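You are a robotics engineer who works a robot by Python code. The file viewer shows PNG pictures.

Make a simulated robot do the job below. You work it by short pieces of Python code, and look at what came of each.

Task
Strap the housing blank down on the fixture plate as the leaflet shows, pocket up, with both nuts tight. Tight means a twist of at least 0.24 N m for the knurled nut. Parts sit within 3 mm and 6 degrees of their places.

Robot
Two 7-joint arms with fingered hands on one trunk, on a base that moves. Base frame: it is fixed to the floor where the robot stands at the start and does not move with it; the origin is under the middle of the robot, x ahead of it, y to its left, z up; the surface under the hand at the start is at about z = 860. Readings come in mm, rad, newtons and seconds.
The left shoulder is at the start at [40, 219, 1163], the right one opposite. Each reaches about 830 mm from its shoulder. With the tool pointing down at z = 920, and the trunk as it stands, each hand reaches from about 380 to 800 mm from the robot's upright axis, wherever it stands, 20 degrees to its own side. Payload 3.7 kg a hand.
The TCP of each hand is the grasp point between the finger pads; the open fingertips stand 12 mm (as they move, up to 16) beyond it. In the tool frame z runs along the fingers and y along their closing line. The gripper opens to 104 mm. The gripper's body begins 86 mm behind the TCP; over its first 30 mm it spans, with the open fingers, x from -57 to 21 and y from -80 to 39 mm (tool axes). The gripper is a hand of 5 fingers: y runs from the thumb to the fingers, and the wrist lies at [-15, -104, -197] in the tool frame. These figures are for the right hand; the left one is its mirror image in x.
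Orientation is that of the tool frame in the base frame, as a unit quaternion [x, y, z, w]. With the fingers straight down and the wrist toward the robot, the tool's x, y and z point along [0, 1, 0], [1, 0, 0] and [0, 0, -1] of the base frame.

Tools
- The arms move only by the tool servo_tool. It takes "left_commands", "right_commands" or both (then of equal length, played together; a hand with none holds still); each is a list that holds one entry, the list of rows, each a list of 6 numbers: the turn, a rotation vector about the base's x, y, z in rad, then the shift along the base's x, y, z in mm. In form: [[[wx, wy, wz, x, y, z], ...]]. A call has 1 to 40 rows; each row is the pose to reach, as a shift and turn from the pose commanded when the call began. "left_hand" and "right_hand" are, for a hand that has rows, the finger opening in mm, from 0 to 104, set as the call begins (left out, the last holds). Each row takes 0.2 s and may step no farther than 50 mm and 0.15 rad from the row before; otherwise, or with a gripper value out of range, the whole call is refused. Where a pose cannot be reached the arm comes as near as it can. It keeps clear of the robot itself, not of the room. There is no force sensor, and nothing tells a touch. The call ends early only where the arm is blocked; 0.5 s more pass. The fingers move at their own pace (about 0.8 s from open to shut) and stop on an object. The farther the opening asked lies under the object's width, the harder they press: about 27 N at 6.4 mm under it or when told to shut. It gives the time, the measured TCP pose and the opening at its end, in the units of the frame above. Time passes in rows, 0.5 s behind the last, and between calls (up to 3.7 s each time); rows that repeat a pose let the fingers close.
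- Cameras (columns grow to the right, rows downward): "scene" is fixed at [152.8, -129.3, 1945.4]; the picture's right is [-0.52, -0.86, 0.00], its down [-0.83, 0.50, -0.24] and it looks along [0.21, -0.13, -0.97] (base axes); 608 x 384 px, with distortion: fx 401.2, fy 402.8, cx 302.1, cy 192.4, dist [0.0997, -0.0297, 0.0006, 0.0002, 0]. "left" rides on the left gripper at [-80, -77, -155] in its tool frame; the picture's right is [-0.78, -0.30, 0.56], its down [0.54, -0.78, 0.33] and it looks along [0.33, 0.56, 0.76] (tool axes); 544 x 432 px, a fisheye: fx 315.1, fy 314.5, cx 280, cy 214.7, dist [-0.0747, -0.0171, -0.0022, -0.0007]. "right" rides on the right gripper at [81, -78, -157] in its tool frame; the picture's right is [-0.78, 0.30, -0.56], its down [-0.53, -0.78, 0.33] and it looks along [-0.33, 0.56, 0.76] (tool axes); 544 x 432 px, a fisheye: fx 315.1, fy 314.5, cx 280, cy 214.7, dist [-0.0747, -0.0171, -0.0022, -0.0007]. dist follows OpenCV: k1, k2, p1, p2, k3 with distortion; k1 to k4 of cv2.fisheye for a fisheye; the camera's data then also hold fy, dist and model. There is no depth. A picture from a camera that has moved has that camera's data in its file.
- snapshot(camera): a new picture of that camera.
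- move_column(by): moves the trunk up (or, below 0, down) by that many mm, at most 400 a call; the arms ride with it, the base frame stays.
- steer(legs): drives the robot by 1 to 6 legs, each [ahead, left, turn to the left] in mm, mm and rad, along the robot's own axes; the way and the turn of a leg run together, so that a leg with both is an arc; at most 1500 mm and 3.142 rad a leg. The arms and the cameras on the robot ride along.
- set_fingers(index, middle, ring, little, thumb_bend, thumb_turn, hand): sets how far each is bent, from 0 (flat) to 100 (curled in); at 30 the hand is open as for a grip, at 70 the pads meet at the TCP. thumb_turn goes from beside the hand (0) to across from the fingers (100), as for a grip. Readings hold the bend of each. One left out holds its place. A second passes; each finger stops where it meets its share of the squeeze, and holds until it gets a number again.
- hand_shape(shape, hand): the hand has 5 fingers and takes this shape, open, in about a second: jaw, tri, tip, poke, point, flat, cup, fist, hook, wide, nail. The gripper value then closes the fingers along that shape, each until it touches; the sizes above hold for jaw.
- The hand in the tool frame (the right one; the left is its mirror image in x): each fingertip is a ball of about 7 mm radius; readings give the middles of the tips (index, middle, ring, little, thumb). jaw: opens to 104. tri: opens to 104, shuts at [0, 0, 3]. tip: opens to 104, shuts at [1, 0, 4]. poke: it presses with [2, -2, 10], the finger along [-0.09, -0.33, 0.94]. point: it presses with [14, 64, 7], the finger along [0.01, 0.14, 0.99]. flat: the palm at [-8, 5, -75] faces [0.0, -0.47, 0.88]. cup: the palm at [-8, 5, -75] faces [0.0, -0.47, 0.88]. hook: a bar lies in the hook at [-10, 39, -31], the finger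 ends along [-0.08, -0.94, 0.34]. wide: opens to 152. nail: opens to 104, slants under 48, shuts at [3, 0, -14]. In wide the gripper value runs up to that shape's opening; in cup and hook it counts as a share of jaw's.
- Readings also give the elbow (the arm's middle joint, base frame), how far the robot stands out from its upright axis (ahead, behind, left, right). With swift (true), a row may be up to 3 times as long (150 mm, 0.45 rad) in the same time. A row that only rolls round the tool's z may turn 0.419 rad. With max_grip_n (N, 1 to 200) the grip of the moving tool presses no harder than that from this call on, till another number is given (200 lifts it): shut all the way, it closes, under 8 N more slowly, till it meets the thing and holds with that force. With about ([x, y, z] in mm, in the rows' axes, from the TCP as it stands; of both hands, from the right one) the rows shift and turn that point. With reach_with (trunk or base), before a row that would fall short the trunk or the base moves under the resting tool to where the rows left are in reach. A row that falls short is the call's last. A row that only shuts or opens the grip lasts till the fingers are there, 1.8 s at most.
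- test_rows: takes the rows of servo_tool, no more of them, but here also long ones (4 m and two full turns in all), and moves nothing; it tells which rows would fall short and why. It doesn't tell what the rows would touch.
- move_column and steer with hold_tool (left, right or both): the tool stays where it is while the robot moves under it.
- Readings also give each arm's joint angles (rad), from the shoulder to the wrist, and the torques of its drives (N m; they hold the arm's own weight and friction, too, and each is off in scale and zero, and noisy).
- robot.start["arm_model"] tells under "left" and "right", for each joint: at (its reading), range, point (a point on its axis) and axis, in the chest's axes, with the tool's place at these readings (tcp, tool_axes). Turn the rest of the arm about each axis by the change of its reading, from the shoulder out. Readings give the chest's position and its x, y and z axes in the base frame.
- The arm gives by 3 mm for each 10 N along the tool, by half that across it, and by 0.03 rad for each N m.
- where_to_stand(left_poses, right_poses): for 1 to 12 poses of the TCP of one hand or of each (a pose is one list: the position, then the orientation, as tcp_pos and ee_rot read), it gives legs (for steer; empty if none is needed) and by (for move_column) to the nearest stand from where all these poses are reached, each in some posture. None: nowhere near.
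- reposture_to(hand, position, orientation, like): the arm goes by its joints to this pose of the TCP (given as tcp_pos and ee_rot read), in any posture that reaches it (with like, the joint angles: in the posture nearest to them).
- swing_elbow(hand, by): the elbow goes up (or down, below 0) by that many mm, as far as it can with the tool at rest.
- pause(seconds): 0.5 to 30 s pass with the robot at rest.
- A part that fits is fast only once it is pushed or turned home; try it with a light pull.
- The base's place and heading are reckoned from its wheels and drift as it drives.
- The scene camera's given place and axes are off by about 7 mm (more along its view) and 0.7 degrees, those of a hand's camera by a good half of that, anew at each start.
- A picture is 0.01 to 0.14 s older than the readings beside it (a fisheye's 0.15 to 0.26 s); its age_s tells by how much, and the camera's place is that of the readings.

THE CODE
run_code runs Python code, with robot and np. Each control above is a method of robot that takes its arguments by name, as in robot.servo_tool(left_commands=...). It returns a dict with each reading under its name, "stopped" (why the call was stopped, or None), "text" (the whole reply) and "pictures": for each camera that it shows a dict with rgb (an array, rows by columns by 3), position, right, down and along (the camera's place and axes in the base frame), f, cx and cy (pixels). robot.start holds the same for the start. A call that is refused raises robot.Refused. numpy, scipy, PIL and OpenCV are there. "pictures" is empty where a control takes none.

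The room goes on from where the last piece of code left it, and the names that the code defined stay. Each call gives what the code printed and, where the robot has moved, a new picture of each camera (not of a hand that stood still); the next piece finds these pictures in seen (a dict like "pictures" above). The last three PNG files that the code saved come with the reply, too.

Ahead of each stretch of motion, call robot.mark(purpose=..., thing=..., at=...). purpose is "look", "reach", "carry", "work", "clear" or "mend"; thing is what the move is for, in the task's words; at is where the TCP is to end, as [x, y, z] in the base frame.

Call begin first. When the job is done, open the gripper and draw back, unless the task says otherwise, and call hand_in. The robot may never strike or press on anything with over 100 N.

Request:
begin()

```text
The code runs in /workdir/runs/start0.
time_s: 0.0
left_tcp_pos: [425.9, -17.0, 1168.4]
left_ee_rot: [0.707, 0.707, -0.001, -0.001]
left_finger_gap: 103.7
left_shape: jaw
left_bend: [30.0, 30.0, 30.0, 30.0, 30.0, 97.0]
left_fingertips: [[-5.2, 57.7, 2.8], [11.6, 58.1, 4.3], [28.1, 60.1, -0.1], [42.7, 57.1, -19.4], [0.1, -59.2, 1.8]]
left_joint angles: [1.925, 0.251, -1.264, 1.805, 1.34, -1.854, 1.478]
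left_joint torques: [9.65, 0.95, 4.93, -1.47, -0.55, 0.01, -0.05]
left_elbow: [331.1, 279.8, 1277.2]
right_tcp_pos: [307.5, -438.7, 1098.9]
right_ee_rot: [0.707, 0.707, 0.0, -0.001]
right_finger_gap: 103.4
right_shape: jaw
right_bend: [30.0, 30.0, 30.0, 30.0, 30.0, 97.0]
right_fingertips: [[6.1, 58.1, 2.7], [-10.8, 59.3, 3.7], [-27.9, 58.7, -1.1], [-43.2, 56.9, -18.8], [0.4, -58.2, 2.7]]
right_joint angles: [0.017, 1.168, 0.915, 2.197, 1.438, -1.955, 0.314]
right_joint torques: [5.76, 11.11, 4.39, -1.2, -0.09, 0.62, -0.07]
right_elbow: [53.1, -517.6, 1052.9]
trunk travel left (down, up): [-400.0, 71.0]
robot x, y, heading: [2.4, 0.5, 0.004]
stands out: [502.0, 344.0, 339.0, 587.0]
chest position: [1.8, -2.7, 1162.4]
chest axes: [[1.0, 0.0, -0.0012], [0.0, 1.0, 0.002], [0.0012, -0.002, 1.0]]
at 0 s; pictures: scene, right, left
```

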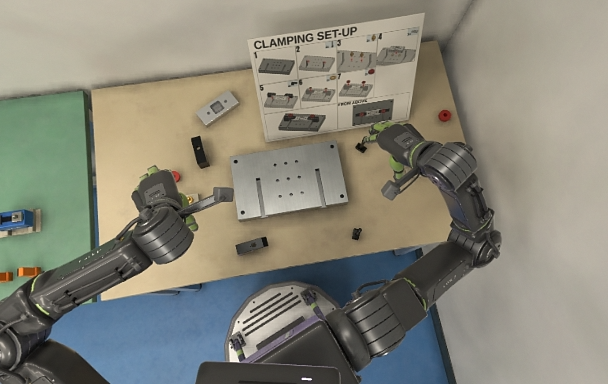

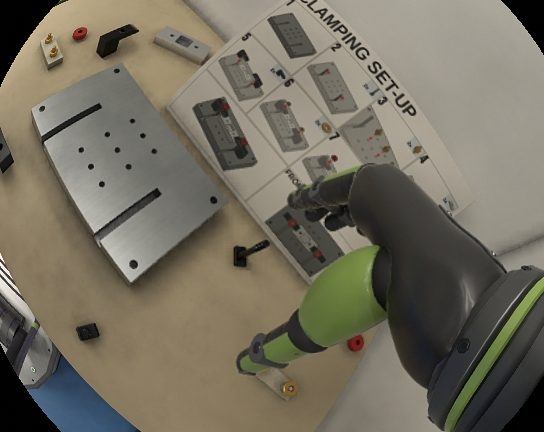

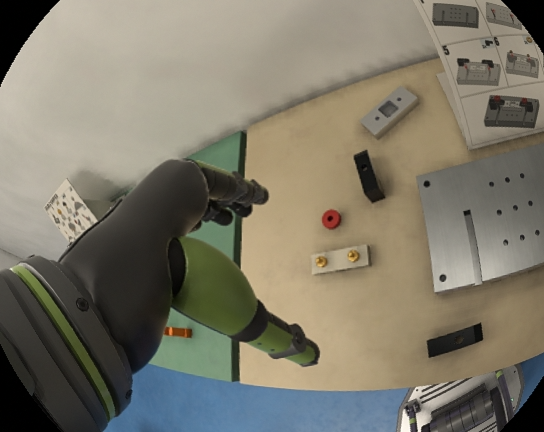

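```python
import numpy as np, cv2
from PIL import Image
st=robot.start
print(st.keys())
for k,v in st['pictures'].items():
    print(k,{a:b for a,b in v.items() if a!='rgb'})
def up(img,box,s,name):
    x0,y0,x1,y1=box
    im=Image.fromarray(img[y0:y1,x0:x1]).resize(((x1-x0)*s,(y1-y0)*s),Image.LANCZOS)
    im.save(name)
P=st['pictures']
up(P['scene']['rgb'],(240,5,430,145),7,'a.png')
up(P['right']['rgb'],(160,0,470,290),4,'b.png')
up(P['scene']['rgb'],(80,60,480,300),4,'c.png')
print(st['arm_model'])
```

```text
dict_keys(['stopped', 'text', 'time_s', 'left_tcp_pos', 'left_ee_rot', 'left_finger_gap', 'left_shape', 'left_bend', 'left_fingertips', 'left_joint angles', 'left_joint torques', 'left_elbow', 'right_tcp_pos', 'right_ee_rot', 'right_finger_gap', 'right_shape', 'right_bend', 'right_fingertips', 'right_joint angles', 'right_joint torques', 'right_elbow', 'trunk travel left (down, up)', 'robot x, y, heading', 'stands out', 'chest position', 'chest axes', 'pictures', 'arm_model'])
scene {'position': array([ 152.8, -129.3, 1945.4]), 'right': array([-0.5167, -0.8562,  0.    ]), 'down': array([-0.8302,  0.501 , -0.2443]), 'along': array([ 0.2092, -0.1262, -0.9697]), 'f': 401.2, 'cx': 302.1, 'cy': 192.4, 'fy': 402.8, 'dist': array([ 0.0997, -0.0297,  0.0006,  0.0002,  0.    ]), 'model': 'radial', 'age_s': 0.04}
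right {'position': array([ 228.7, -357.3, 1257.3]), 'right': array([ 0.2973, -0.7759,  0.5565]), 'down': array([-0.7764, -0.5356, -0.3319]), 'along': array([ 0.5557, -0.3334, -0.7616]), 'f': 315.1, 'cx': 280.0, 'cy': 214.7, 'fy': 314.5, 'dist': array([-0.0747, -0.0171, -0.0022, -0.0007]), 'model': 'fisheye', 'age_s': 0.182}
left {'position': array([ 350.9,  -96.9, 1323.3]), 'right': array([-0.2963, -0.7756, -0.5574]), 'down': array([-0.7779,  0.5346, -0.3303]), 'along': array([ 0.5541,  0.3357, -0.7617]), 'f': 315.1, 'cx': 280.0, 'cy': 214.7, 'fy': 314.5, 'dist': array([-0.0747, -0.0171, -0.0022, -0.0007]), 'model': 'fisheye', 'age_s': 0.22}
{'left': {'at': [1.92527, 0.2522, -1.26379, 1.80484, 1.34094, -1.85389, 1.47777], 'range': [[-1.15192, 2.96706], [-0.40143, 2.56563], [-2.56563, 2.56563], [0.03491, 2.51327], [-2.86234, 2.86234], [-2.00713, 2.00713], [-3.00197, 3.00197]], 'point': [[38.7, 152.9, 0.3], [38.7, 221.4, 0.2], [125.1, 245.2, 32.2], [329.0, 282.3, 114.3], [338.2, 193.4, 148.8], [319.1, 3.2, 204.6], [352.2, 3.1, 160.7]], 'axis': [[0.0, -1.0, 0.002], [-0.3482, 0.0019, 0.9374], [-0.9078, -0.2502, -0.3367], [0.4026, -0.2944, -0.8667], [0.096, 0.9552, -0.2799], [-0.7946, -0.0958, -0.5995], [-0.6024, 0.0021, 0.7982]], 'slides': [False, False, False, False, False, False, False], 'tcp': [423.7, -12.3, 7.4], 'tool_axes': [[-0.001, 1.0, -0.0034], [1.0, 0.001, 0.0007], [0.0007, -0.0034, -1.0]]}, 'right': {'at': [0.01798, 1.1671, 0.91403, 2.19824, 1.43798, -1.9539, 0.31468], 'range': [[-1.15192, 2.96706], [-0.40143, 2.56563], [-2.56563, 2.56563], [0.03491, 2.51327], [-2.86234, 2.86234], [-2.00713, 2.00713], [-3.00197, 3.00197]], 'point': [[38.7, -148.3, 0.9], [38.7, -216.8, 1.1], [39.4, -304.4, -36.1], [53.0, -515.0, -108.2], [104.9, -506.4, -28.1], [200.2, -448.7, 136.9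], [233.4, -448.9, 93.0]], 'axis': [[0.0, -1.0, 0.002], [-0.9998, 0.0, -0.0191], [0.0075, -0.9204, -0.391], [-0.8025, -0.2388, 0.5467], [0.4785, 0.2896, 0.8289], [0.2469, -0.9503, 0.1895], [0.6027, -0.0025, -0.798]], 'slides': [False, False, False, False, False, False, False], 'tcp': [304.9, -434.3, -60.3], 'tool_axes': [[0.0002, 1.0, -0.0031], [1.0, -0.0002, 0.001], [0.001, -0.0031, -1.0]]}}
at 0 s; pictures: a.png, b.png, c.png
```

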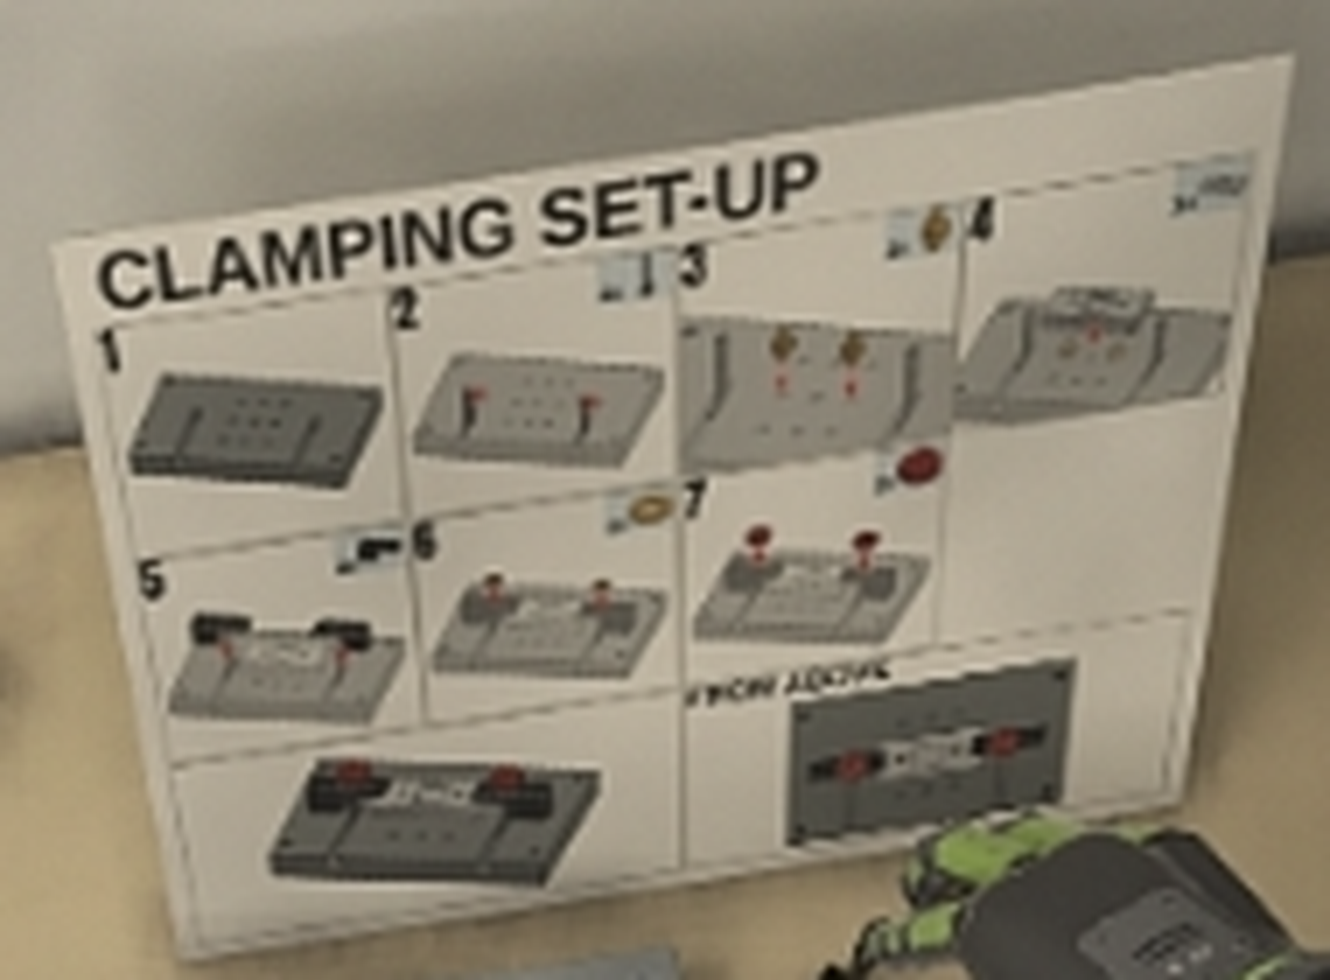

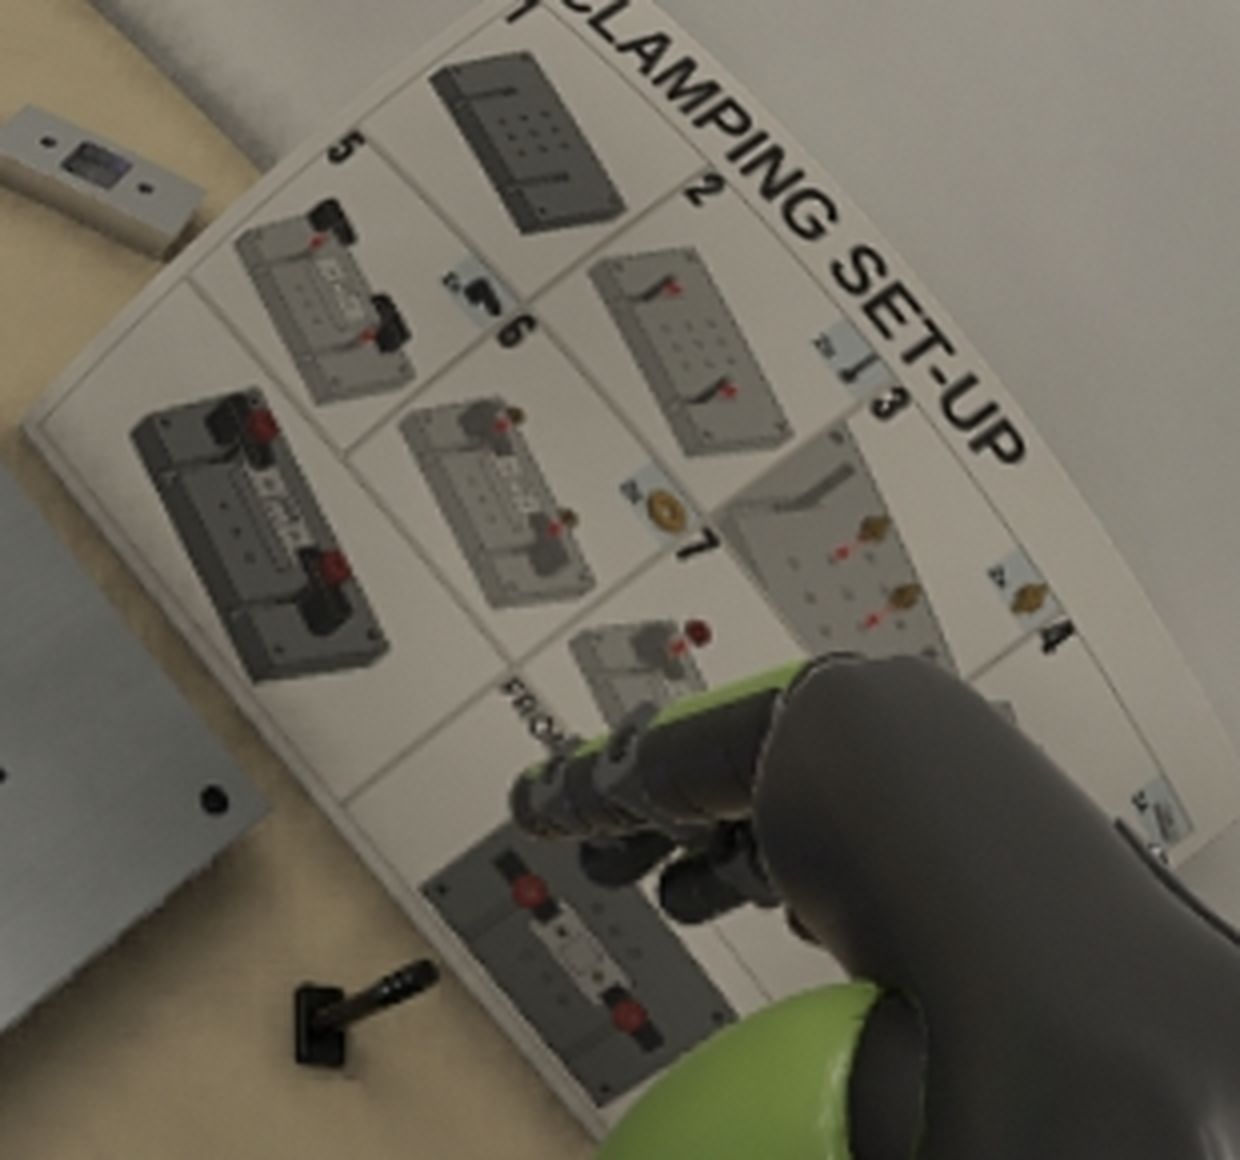

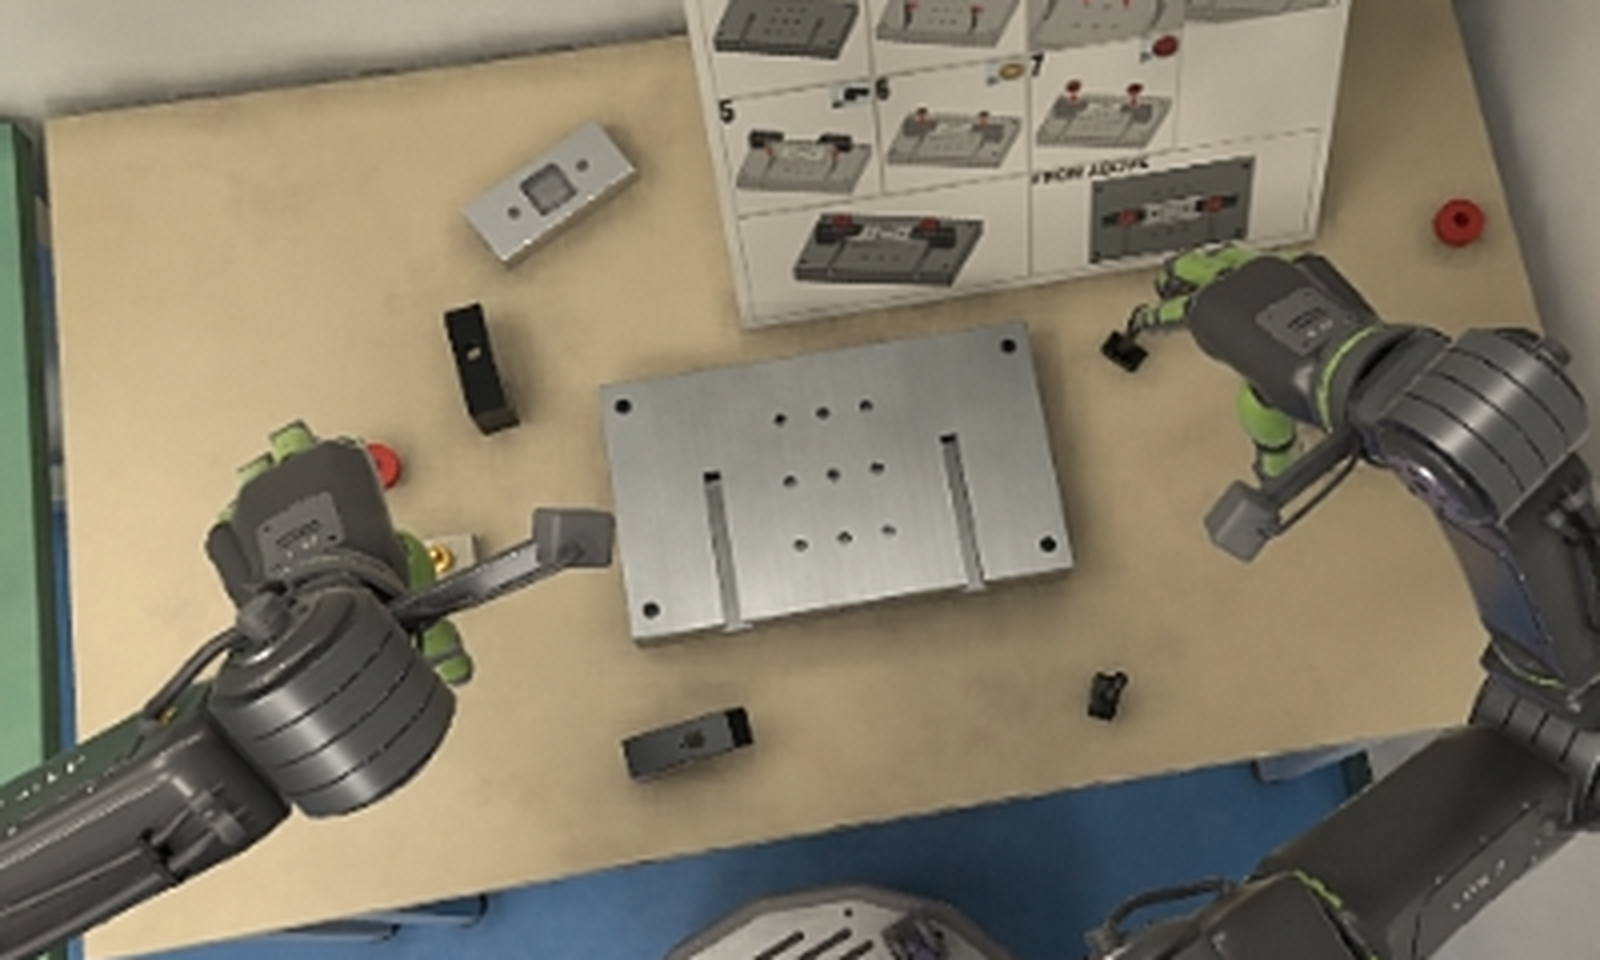

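```python
from scipy.spatial.transform import Rotation as Rot
from scipy.optimize import least_squares
np.set_printoptions(precision=2,suppress=True,linewidth=160)
def camR(c):
    R=np.array([c['right'],c['down'],c['along']],float)
    U,S,Vt=np.linalg.svd(R); return U@Vt
def proj(c,X):
    X=np.asarray(X,float); sh=X.shape[:-1]
    p=(X.reshape(-1,3)-np.asarray(c['position']))@camR(c).T
    d=c['dist']
    if c['model']=='fisheye':
        r=np.hypot(p[:,0],p[:,1])+1e-12
        th=np.arctan2(r,p[:,2])
        td=th*(1+d[0]*th**2+d[1]*th**4+d[2]*th**6+d[3]*th**8)
        td=np.where(th>1.35,10,td)
        x=p[:,0]/r*td;y=p[:,1]/r*td
    else:
        a=p[:,0]/p[:,2];b=p[:,1]/p[:,2];r2=a*a+b*b
        k=1+d[0]*r2+d[1]*r2*r2+d[4]*r2**3
        x=a*k+2*d[2]*a*b+d[3]*(r2+2*a*a);y=b*k+d[2]*(r2+2*b*b)+2*d[3]*a*b
    return np.stack([c['f']*x+c['cx'],c['fy']*y+c['cy']],-1).reshape(sh+(2,))
def ray(c,uv):
    uv=np.asarray(uv,float)
    x=(uv[0]-c['cx'])/c['f'];y=(uv[1]-c['cy'])/c['fy'];d=c['dist']
    if c['model']=='fisheye':
        td=np.hypot(x,y)+1e-12;th=td
        for i in range(30):
            f=th*(1+d[0]*th**2+d[1]*th**4+d[2]*th**6+d[3]*th**8)-td
            th-=f/(1+3*d[0]*th**2+5*d[1]*th**4+7*d[2]*th**6+9*d[3]*th**8)
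        v=np.array([x/td*np.sin(th),y/td*np.sin(th),np.cos(th)])
    else:
        a,b=x,y
        for i in range(30):
            r2=a*a+b*b;k=1+d[0]*r2+d[1]*r2*r2+d[4]*r2**3
            a=(x-2*d[2]*a*b-d[3]*(r2+2*a*a))/k;b=(y-d[2]*(r2+2*b*b)-2*d[3]*a*b)/k
        v=np.array([a,b,1.]);v/=np.linalg.norm(v)
    return camR(c).T@v
def onz(c,uv,z):
    v=ray(c,uv);p=np.asarray(c['position']);return p+v*(z-p[2])/v[2]
def tri(obs):
    A=np.zeros((3,3));b=np.zeros(3)
    for c,uv in obs:
        v=ray(c,uv);M=np.eye(3)-np.outer(v,v);A+=M;b+=M@np.asarray(c['position'])
    X=np.linalg.solve(A,b)
    return X,[proj(c,X)-uv for c,uv in obs]
def plane_view(c,o,ex,ey,W,H,s):
    u,v=np.meshgrid((np.arange(int(W*s))+.5)/s-W/2,(np.arange(int(H*s))+.5)/s-H/2)
    X=np.asarray(o,float)+u[...,None]*np.asarray(ex,float)+v[...,None]*np.asarray(ey,float)
    m=proj(c,X).astype(np.float32)
    return cv2.remap(np.ascontiguousarray(c['rgb']),m[...,0],m[...,1],cv2.INTER_CUBIC)
def save(im,name): Image.fromarray(im).save(name)
S0,L0,R0=P['scene'],P['left'],P['right']
up(L0['rgb'],(290,60,544,380),4,'a.png')
up(R0['rgb'],(20,15,290,300),4,'b.png')
up(R0['rgb'],(50,220,390,420),4,'c.png')
```

```text
at 0 s; pictures: a.png, b.png, c.png
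```

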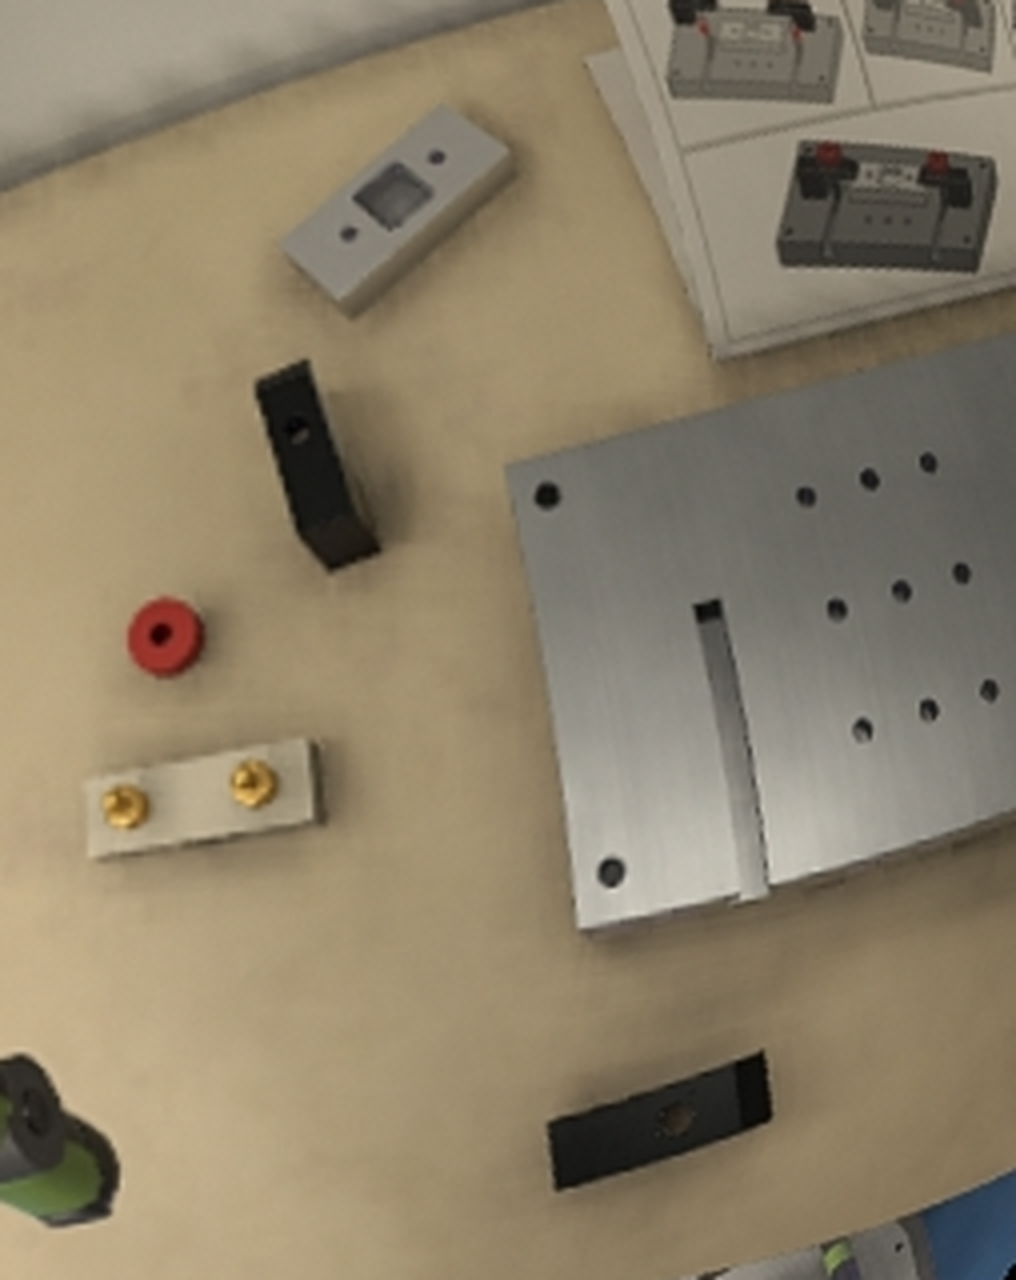

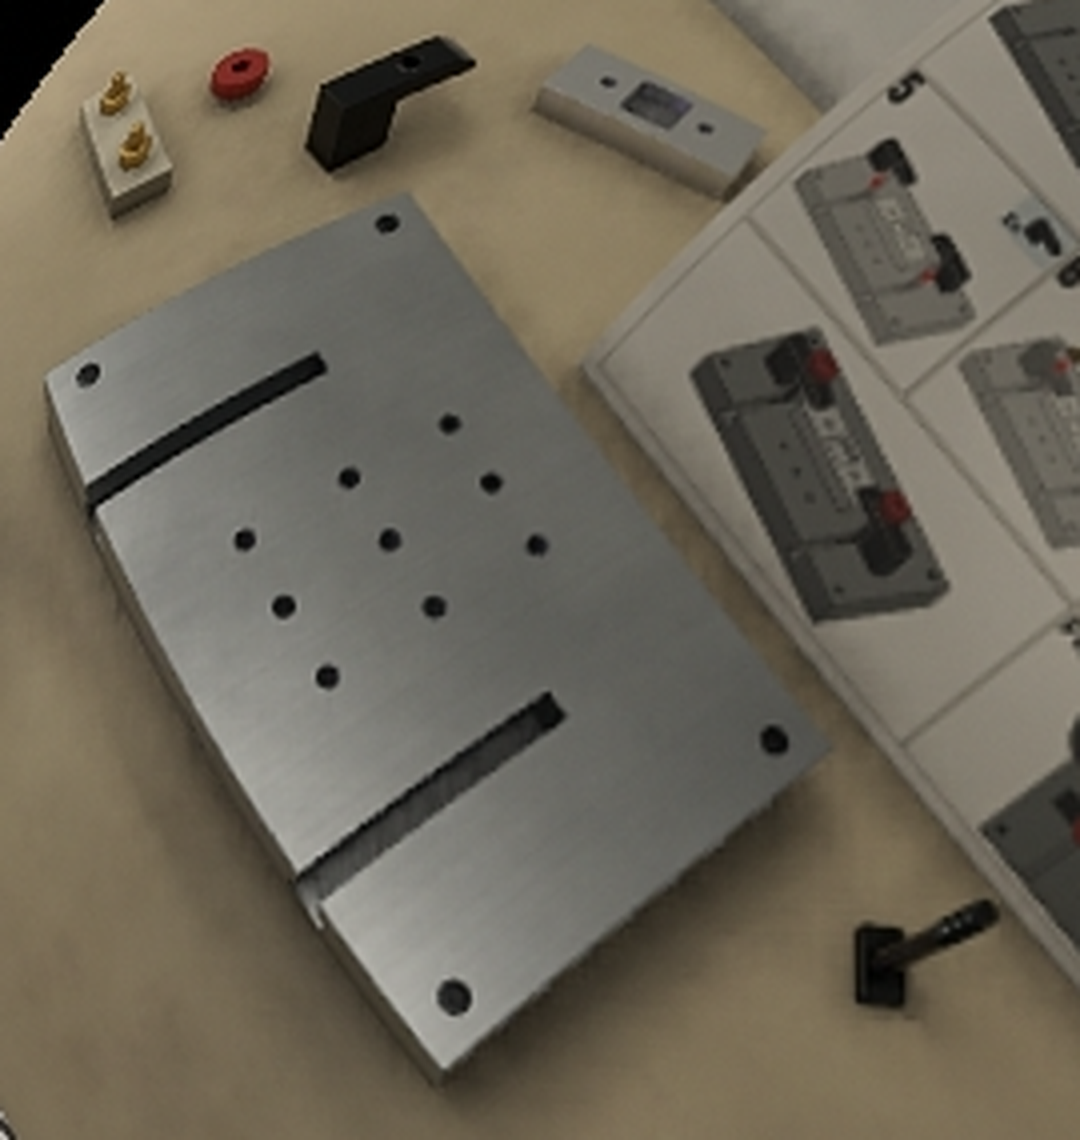

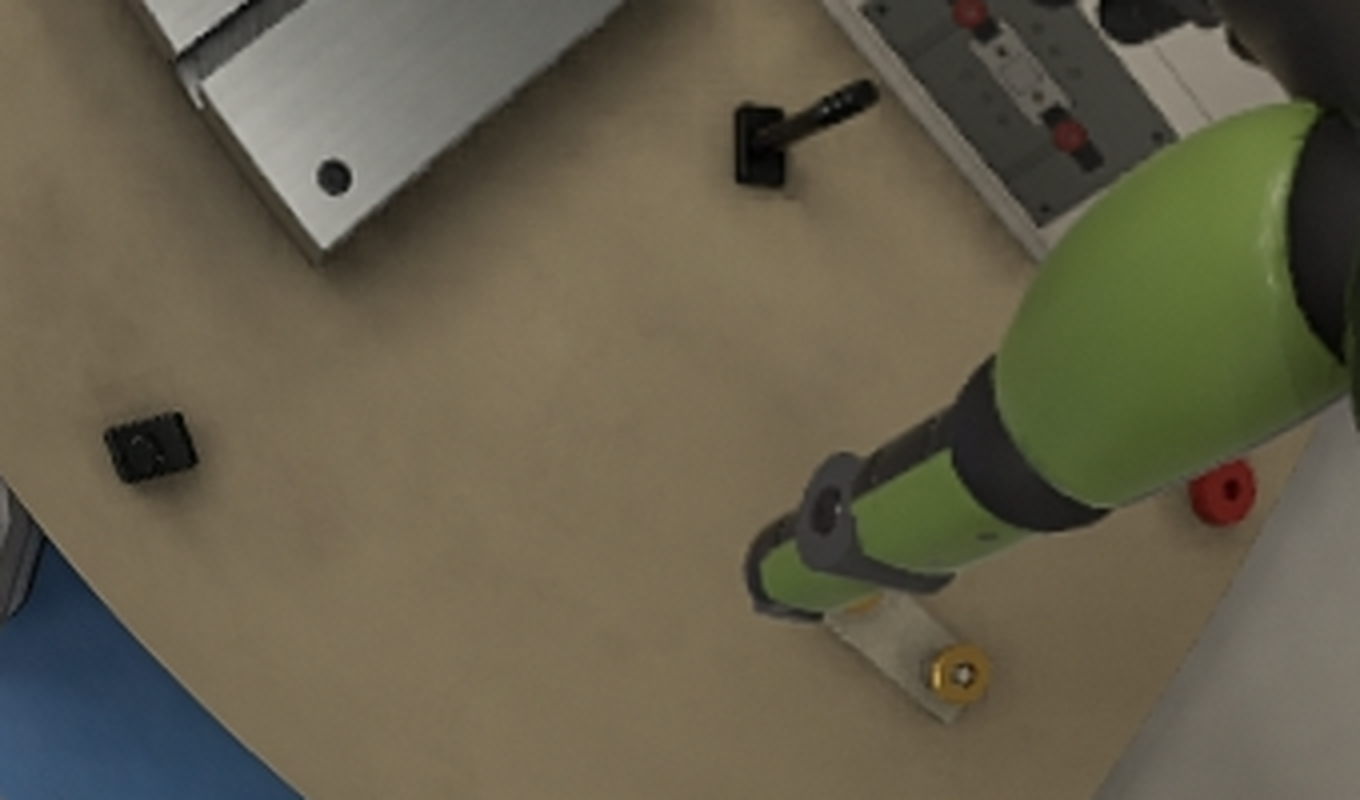

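```python
def blob(c,uv,r=5,it=3):
    g=c['rgb'].astype(float).mean(2); u,v=uv
    for k in range(it):
        x0,y0=int(round(u))-r-2,int(round(v))-r-2
        x0=max(x0,0);y0=max(y0,0)
        sub=g[y0:y0+2*r+5,x0:x0+2*r+5]
        yy,xx=np.mgrid[y0:y0+sub.shape[0],x0:x0+sub.shape[1]]
        d=np.hypot(xx-u,yy-v)
        ring=(d>r)&(d<r+2)
        A=np.c_[np.ones(ring.sum()),xx[ring]-u,yy[ring]-v]
        co=np.linalg.lstsq(A,sub[ring],rcond=None)[0]
        bg=co[0]+co[1]*(xx-u)+co[2]*(yy-v)
        w=np.clip((bg-sub)/bg-0.08,0,0.35)*(d<=r)
        u,v=(w*xx).sum()/w.sum(),(w*yy).sum()/w.sum()
    return np.array([u,v])
def f4(x,y,x0,y0,s=4): return np.array([x0+(x+.5)/s-.5,y0+(y+.5)/s-.5])
# names: row(b,m,f) col(l,c,r); corners
sc={'bl':(780,419),'bc':(823,412),'br':(866,405),'ml':(790,481),'mc':(833,474),'mr':(877,467),'fl':(800,544),'fc':(845,537),'fr':(889,530),'BL':(623,406),'BR':(1008,346),'FL':(651,610),'FR':(1048,544)}
lf={'bl':(806,496),'bc':(869,479),'br':(928,462),'ml':(836,609),'mc':(901,591),'mr':(961,573),'fl':(862,729),'fc':(928,709),'fr':(989,690),'BL':(546,495),'FL':(611,872)}
rt={'bl':(449,423),'bc':(491,482),'br':(537,544),'ml':(349,477),'mc':(390,540),'mr':(434,606),'fl':(245,540),'fc':(284,606),'fr':(327,677),'BL':(387,223),'BR':(774,740),'FL':(88,374),'FR':(454,997)}
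oS={k:blob(S0,f4(*v,80,60),4) for k,v in sc.items()}
oL={k:blob(L0,f4(*v,290,60),5) for k,v in lf.items()}
oR={k:blob(R0,f4(*v,20,15),4 if k in('BL','FL') else 6) for k,v in rt.items()}
for k in sc:
    ob=[(S0,oS[k]),(R0,oR[k])]+([(L0,oL[k])] if k in oL else [])
    X,e=tri(ob); 
    print(k,X,np.array(e).ravel(), tri(ob[1:])[0] if k in oL else '')
```

```text
bl [ 499.61 -244.81  867.89] [-0.98 -1.47 -0.57  0.31  1.68  1.92] [ 503.93 -244.67  864.85]
bc [ 488.72 -273.98  867.12] [-0.69 -1.68 -0.9   0.3   1.35  2.02] [ 492.82 -274.57  864.46]
br [ 478.1  -303.55  866.08] [-0.51 -1.74 -1.12  0.3   1.13  1.95] [ 482.   -304.62  863.57]
ml [ 456.45 -228.09  866.38] [-0.77 -1.1  -0.04  0.27  1.12  1.86] [ 459.08 -227.83  864.91]
mc [ 445.45 -257.33  865.63] [-0.6  -1.32 -0.33  0.34  0.9   1.97] [ 448.08 -257.55  864.46]
mr [ 434.37 -286.81  864.13] [-0.48 -1.53 -0.62  0.39  0.78  2.07] [ 437.11 -287.45  863.05]
fl [ 412.7 -211.3  865. ] [-0.72 -0.84  0.57  0.1   0.86  2.08] [ 414.5  -210.89  864.36]
fc [ 401.66 -240.7   863.88] [-0.47 -0.87  0.45  0.07  0.52  2.  ] [ 403.14 -240.69  863.72]
fr [ 390.54 -270.28  862.79] [-0.4  -0.95  0.22  0.19  0.41  1.87] [ 392.02 -270.45  862.81]
BL [ 562.61 -153.28  872.95] [-1.45 -1.11 -0.22 -0.14  2.71  1.62] [ 569.14 -151.1   867.18]
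BR [ 455.98 -412.84  881.26] [ 1.18 -1.43 -3.56 -0.61] 
FL [424.38 -98.97 868.8 ] [-1.23 -0.28  0.92 -0.33  1.9   1.7 ] [426.65 -96.59 865.73]
FR [ 327.71 -365.4   836.88] [-0.08 -0.64 -0.99  0.77]
at 0 s; pictures: none, as the robot has not moved
```

```python
def Rz(a): return Rot.from_rotvec([0,0,a]).as_matrix()
def corr(c,p):
    # p: rotvec (cam axes), shift (cam axes)
    R=camR(c); d=dict(c)
    R2=Rot.from_rotvec(p[:3]).as_matrix()@R
    d['right'],d['down'],d['along']=R2
    d['position']=np.asarray(c['position'])+R.T@p[3:6]
    return d
def platepts(q):
    x,y,z,a,pu,pv,cu,cv,cv0=q
    loc={}
    for r,v in zip('bmf',(1,0,-1)):
        for cc,u in zip('lcr',(-1,0,1)): loc[r+cc]=(u*pu,v*pv)
    loc.update(BL=(-cu,cv+cv0),BR=(cu,cv+cv0),FL=(-cu,-cv+cv0),FR=(cu,-cv+cv0))
    ev=np.array([np.cos(a),np.sin(a),0]);eu=np.array([np.sin(a),-np.cos(a),0])
    return {k:np.array([x,y,z])+u*eu+v*ev for k,(u,v) in loc.items()}
OBS=[('scene',S0,oS),('left',L0,oL),('right',R0,oR)]
def fit(OBS,x0=None,sp=0.25,pn=(0.001,0.4),verbose=True):
    n=len(OBS)
    def cams(x):
        C={'scene':x[9:15],'left':x[15:21],'right':x[21:27]}
        return [corr(c,C[nm]+x[27+6*i:33+6*i]) for i,(nm,c,o) in enumerate(OBS)]
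    def res(x):
        pts=platepts(x[:9]);r=[]
        for cc,(nm,c,o) in zip(cams(x),OBS):
            ks=list(o); r.append(((proj(cc,np.array([pts[k] for k in ks]))-np.array([o[k] for k in ks]))/sp).ravel())
        r+= [x[9:12]/0.008,x[12:15]/np.array([4,4,7]),x[15:18]/0.005,x[18:21]/2.5,x[21:24]/0.005,x[24:27]/2.5]
        for i in range(n): r+=[x[27+6*i:30+6*i]/pn[0],x[30+6*i:33+6*i]/pn[1]]
        return np.concatenate(r)
    xi=np.zeros(27+6*n);xi[:9]=[446,-257,863,-0.366,32,47,140,75,0]
    if x0 is not None: xi[:min(len(x0),27)]=x0[:27]
    s=least_squares(res,xi,x_scale='jac',loss='soft_l1',f_scale=2)
    sd=np.sqrt(np.diag(np.linalg.inv(s.jac.T@s.jac)))
    if verbose:
        print('plate',s.x[:9],np.degrees(s.x[3]),'sd',sd[:9])
        for nm,i in(('scene',9),('left',15),('right',21)): print(nm,np.degrees(s.x[i:i+3]),s.x[i+3:i+6],'sd',np.degrees(sd[i:i+3]),sd[i+3:i+6])
        print('rms px',np.sqrt(np.mean(s.fun[:-18-6*n]**2))*sp)
    return s.x,cams(s.x)
X,CS=fit(OBS)
Sc,Lc,Rc=CS
a=X[3];EV=np.array([np.cos(a),np.sin(a),0]);EU=np.array([np.sin(a),-np.cos(a),0]);EZ=np.array([0,0,1.]);O=X[:3].copy()
def W(u,v,w=0): return O+u*EU+v*EV+w*EZ
def Pl(Xw): d=np.asarray(Xw)-O; return np.array([d@EU,d@EV,d@EZ])
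def T(ob):
    Xw,e=tri(ob); return Pl(Xw),np.abs(e).max()
fs=lambda x,y:(Sc,f4(x,y,80,60)); fl=lambda x,y:(Lc,f4(x,y,290,60)); fr=lambda x,y:(Rc,f4(x,y,20,15)); fr2=lambda x,y:(Rc,f4(x,y,50,220))
print('plate BL top',T([fs(600,386),fl(505,465),fr(410,193)]))
print('plate FL top',T([fs(634,638),fl(579,930),fr(44,376)]))
print('plate FR top',T([fs(1073,566),fr(445,1066)]))
print('plate BR top',T([fs(1026,322),fr(829,747)]))
print('blank h1',T([fs(514,212),fl(349,233),fr(608,81)]))
print('blank h2',T([fs(582,165),fl(437,157),fr(705,127)]))
print('blank bottom corner',T([fl(354,318),fr(535,110)]))
print('strapA hole',T([fs(474,353),fl(296,430),fr(410,62)]))
print('strapA heel bottom',T([fl(381,549),fr(388,142)]),T([fl(331,572),fr(331,172)]))
print('nut L',T([fl(160,633),fr(240,66)]))
print('pin1 tip',T([fl(114,803),fr(121,76)]),'pin2',T([fl(247,779),fr(139,126)]))
print('holder corner',T([fl(325,820),fr(113,220)]))
print('strapB hole',T([fs(695,740),fl(678,1119)]))
print('nut R',T([fs(1461,218),fr2(1232,489)]))
print('bolt1 head',T([fs(1125,351),fr2(760,145)]))
print('bolt2 top',T([fs(1119,680),fr2(145,452)]))
```

```text
plate [ 439.87 -258.5   882.52   -0.37   30.57   45.92  137.72   73.61    0.  ] -20.95588222046641 sd [3.29 2.44 6.06 0.   0.39 0.58 1.7  0.95 0.2 ]
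scene [-0.22 -0.12  0.47] [ -0.17   0.05 -12.05] sd [0.22 0.21 0.24] [3.6  3.63 8.16]
left [ 0.03 -0.46  0.04] [ 2.38  0.77 -3.84] sd [0.23 0.3  0.21] [2.5  2.13 2.58]
right [ 0.04  0.18 -0.35] [-1.91 -3.53  3.01] sd [0.19 0.21 0.2 ] [2.25 2.83 2.45]
rms px 0.08504796812774286
plate BL top (array([-151.9 ,   92.35,   -2.1 ]), np.float64(0.28644034805284946))
plate FL top (array([-151.64,  -91.37,   -0.45]), np.float64(0.29129375972740945))
plate FR top (array([151.88, -90.88,  -0.77]), np.float64(0.5866401560812164))
plate BR top (array([152.07,  84.93,   8.27]), np.float64(0.24529493437492533))
blank h1 (array([-197.98,  239.89,  -15.59]), np.float64(0.14187988261932105))
blank h2 (array([-144.15,  268.61,  -14.4 ]), np.float64(0.1092171340438739))
blank bottom corner (array([-209.26,  206.39,  -35.69]), np.float64(0.14583097969028813))
strapA hole (array([-234.57,  128.03,    6.97]), np.float64(0.619159297069757))
strapA heel bottom (array([-212.69,   99.12,  -28.06]), np.float64(9.126586048093827)) (array([-250.76,  104.56,  -74.51]), np.float64(2.39056051963135))
nut L (array([-317.94,   66.15,  -22.27]), np.float64(0.23083740012918952))
pin1 tip (array([-332.94,  -10.56,    0.09]), np.float64(1.0047538659556494)) pin2 (array([-273.75,  -11.93,    3.47]), np.float64(0.9130990703181396))
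holder corner (array([-255.63,  -25.39,  -37.05]), np.float64(0.29035749415174905))
strapB hole (array([-119.07, -166.35,    4.96]), np.float64(0.4460569876569025))
nut R (array([481.13, 117.52, -13.49]), np.float64(0.11479703459679058))
bolt1 head (array([224.19,  63.54, -25.02]), np.float64(0.032132717831728996))
bolt2 top (array([ 161.19, -178.3 ,   31.7 ]), np.float64(0.14726964156767508))
at 0 s; pictures: none, as the robot has not moved
```

```python
def gridimg(c,z,u0,u1,v0,v1,s,step=50,gain=1.0):
    im=plane_view(c,W((u0+u1)/2,(v0+v1)/2,z),EU,-EV,u1-u0,v1-v0,s)
    im=np.clip(255*(im/255.)**(1/gain),0,255).astype(np.uint8).copy()
    for u in range(int(np.ceil(u0/step))*step,int(u1),step):
        x=int((u-u0)*s); cv2.line(im,(x,0),(x,10),(0,0,255),1); cv2.putText(im,str(u),(x+2,22),0,0.4,(0,0,255),1)
        for v in range(int(np.ceil(v0/step))*step,int(v1),step):
            cv2.circle(im,(x,int((v1-v)*s)),1,(0,0,255),-1)
    for v in range(int(np.ceil(v0/step))*step,int(v1),step):
        y=int((v1-v)*s); cv2.line(im,(0,y),(10,y),(0,0,255),1); cv2.putText(im,str(v),(12,y+4),0,0.4,(0,0,255),1)
    return im
save(gridimg(Sc,-33,-600,700,-400,450,1.1),'a.png')
save(gridimg(Rc,-33,-100,650,-300,300,1.8),'b.png')
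print('leaflet BL',T([fs(742,330),fl(718,358),fr(582,370)]))
print('leaflet TL', [Pl(onz(Sc,(247.5,39.5),z)) for z in(1000,1100,1150,1200)])
print('leaflet TR', [Pl(onz(Sc,(424.5,13),z)) for z in(1000,1100,1150,1200)])
print('leaflet BR', Pl(onz(Sc,f4(1318,240,80,60),850)))
print(Pl(st['left_elbow']),Pl(st['right_elbow']),Pl(st['left_tcp_pos']),Pl(st['right_tcp_pos']))
```

```text
leaflet BL (array([-45.47, 131.98, -35.02]), np.float64(0.7768670884958624))
leaflet TL [array([-46.72, 364.22, 117.48]), array([-43.79, 293.02, 217.48]), array([-42.32, 257.42, 267.48]), array([-40.86, 221.82, 317.48])]
leaflet TR [array([437.48, 360.57, 117.48]), array([389.82, 289.75, 217.48]), array([365.99, 254.34, 267.48]), array([342.16, 218.94, 317.48])]
leaflet BR [383.28 126.75 -32.52]
[-463.8  -294.1   394.68] [ 380.29 -268.52  170.38] [-220.53  -99.42  285.88] [215.62 -59.16 216.38]
at 0 s; pictures: a.png, b.png
```

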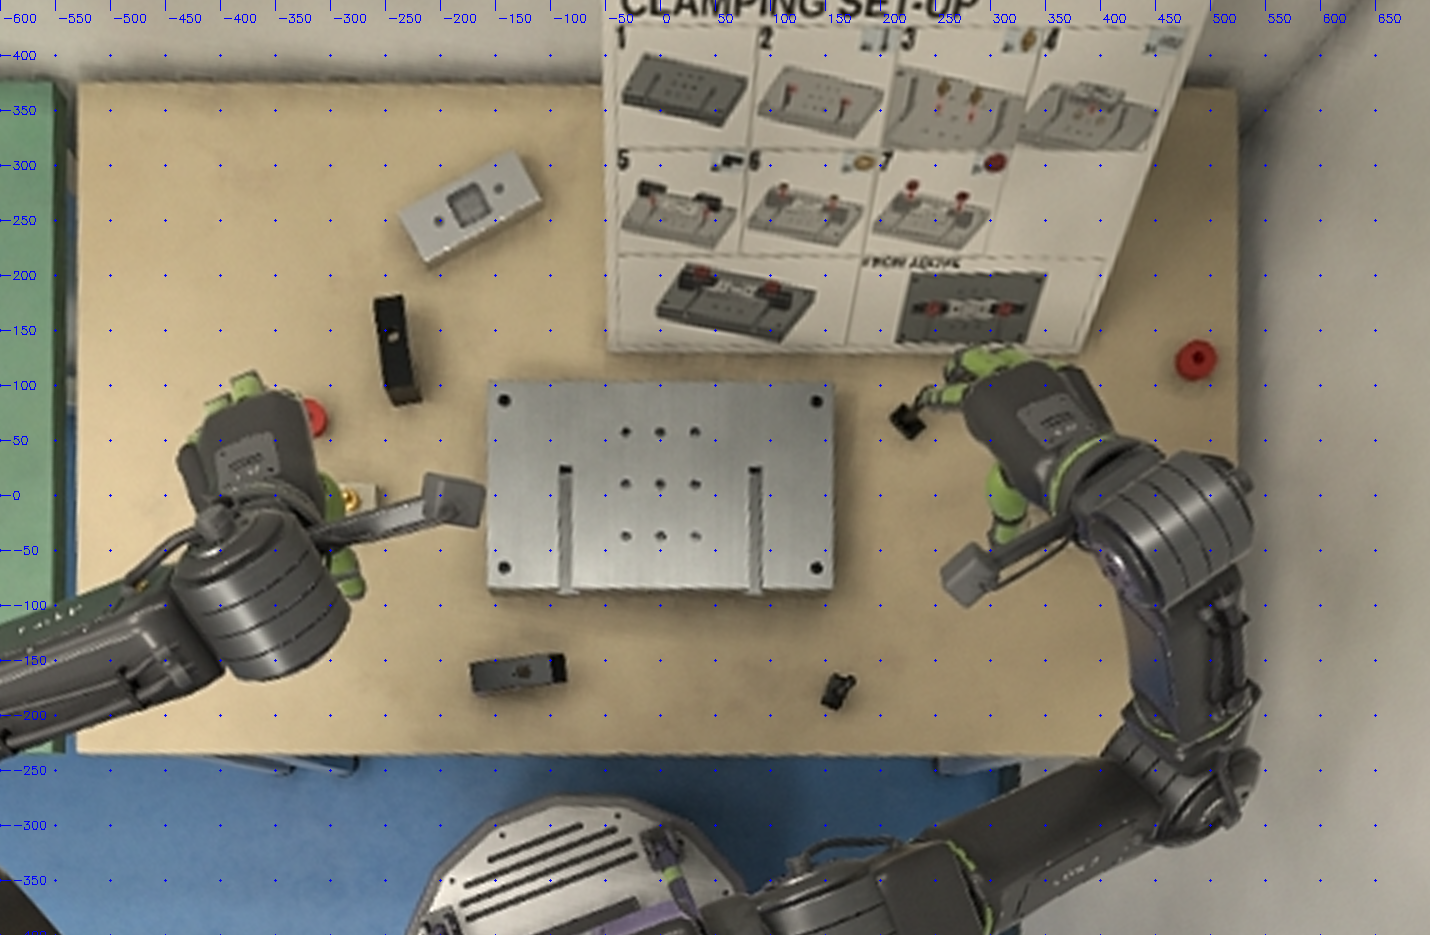

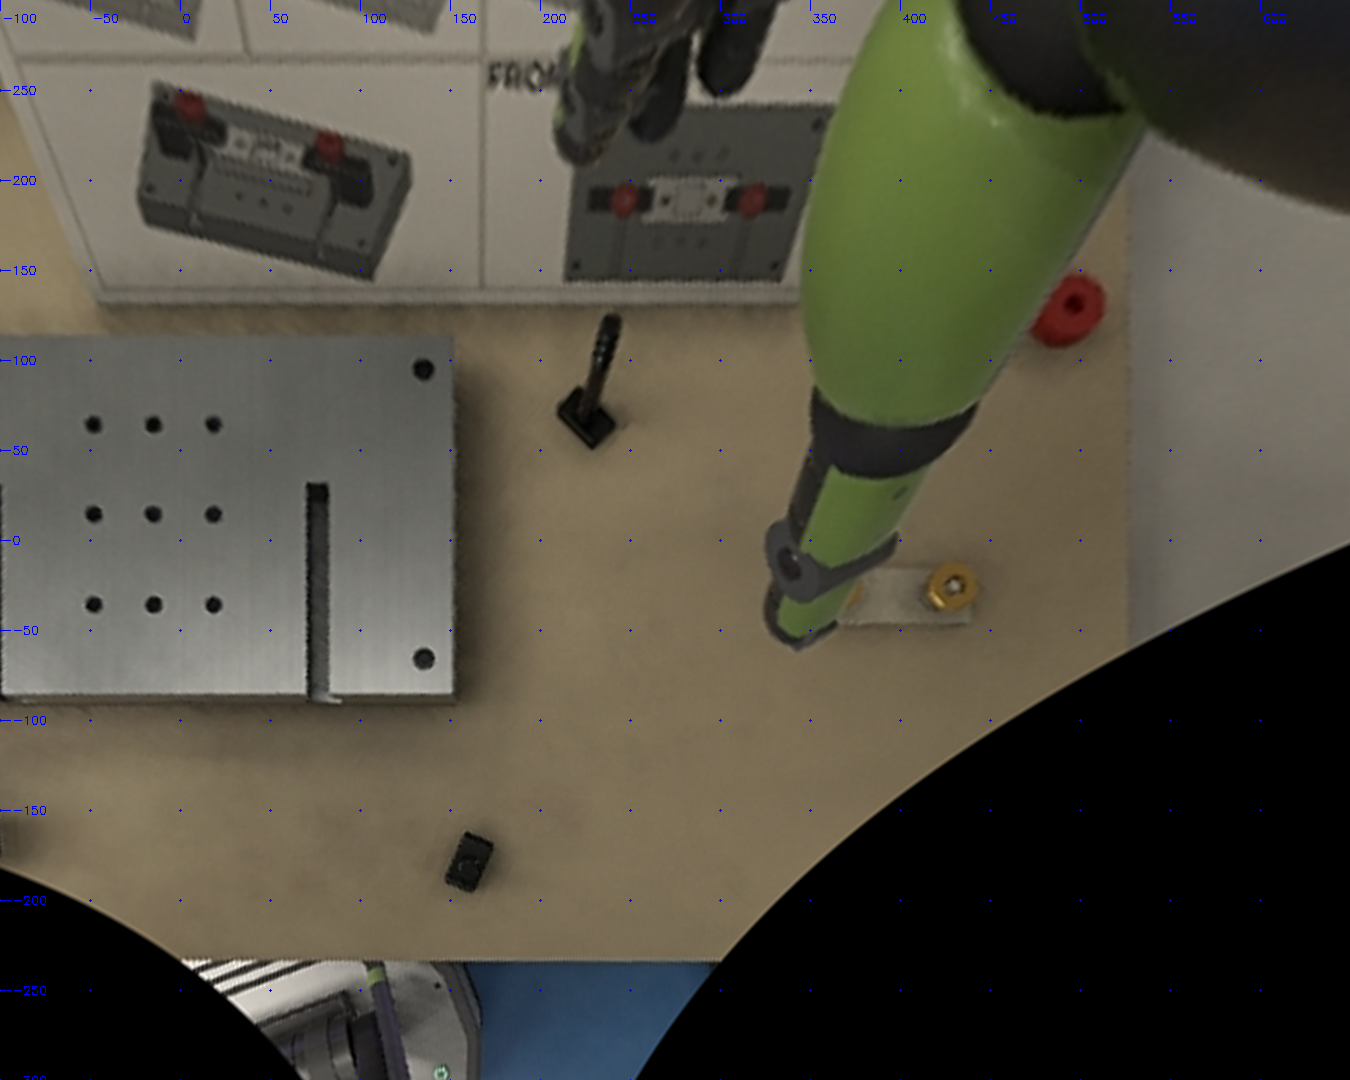

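```python
el=(EV*0.5+EZ*0.866)
oc=W(168,130,-33)+el*152
save(plane_view(Sc,oc,EU,-el,440,310,3),'a.png')
im=plane_view(Rc,oc,EU,-el,440,310,3.4); save(np.clip(im*1.5,0,255).astype(np.uint8),'b.png')
im=plane_view(Lc,oc-EU*100,EU,-el,240,310,3.4); save(np.clip(im*1.3,0,255).astype(np.uint8),'c.png')
```

```text
at 0 s; pictures: a.png, b.png, c.png
```

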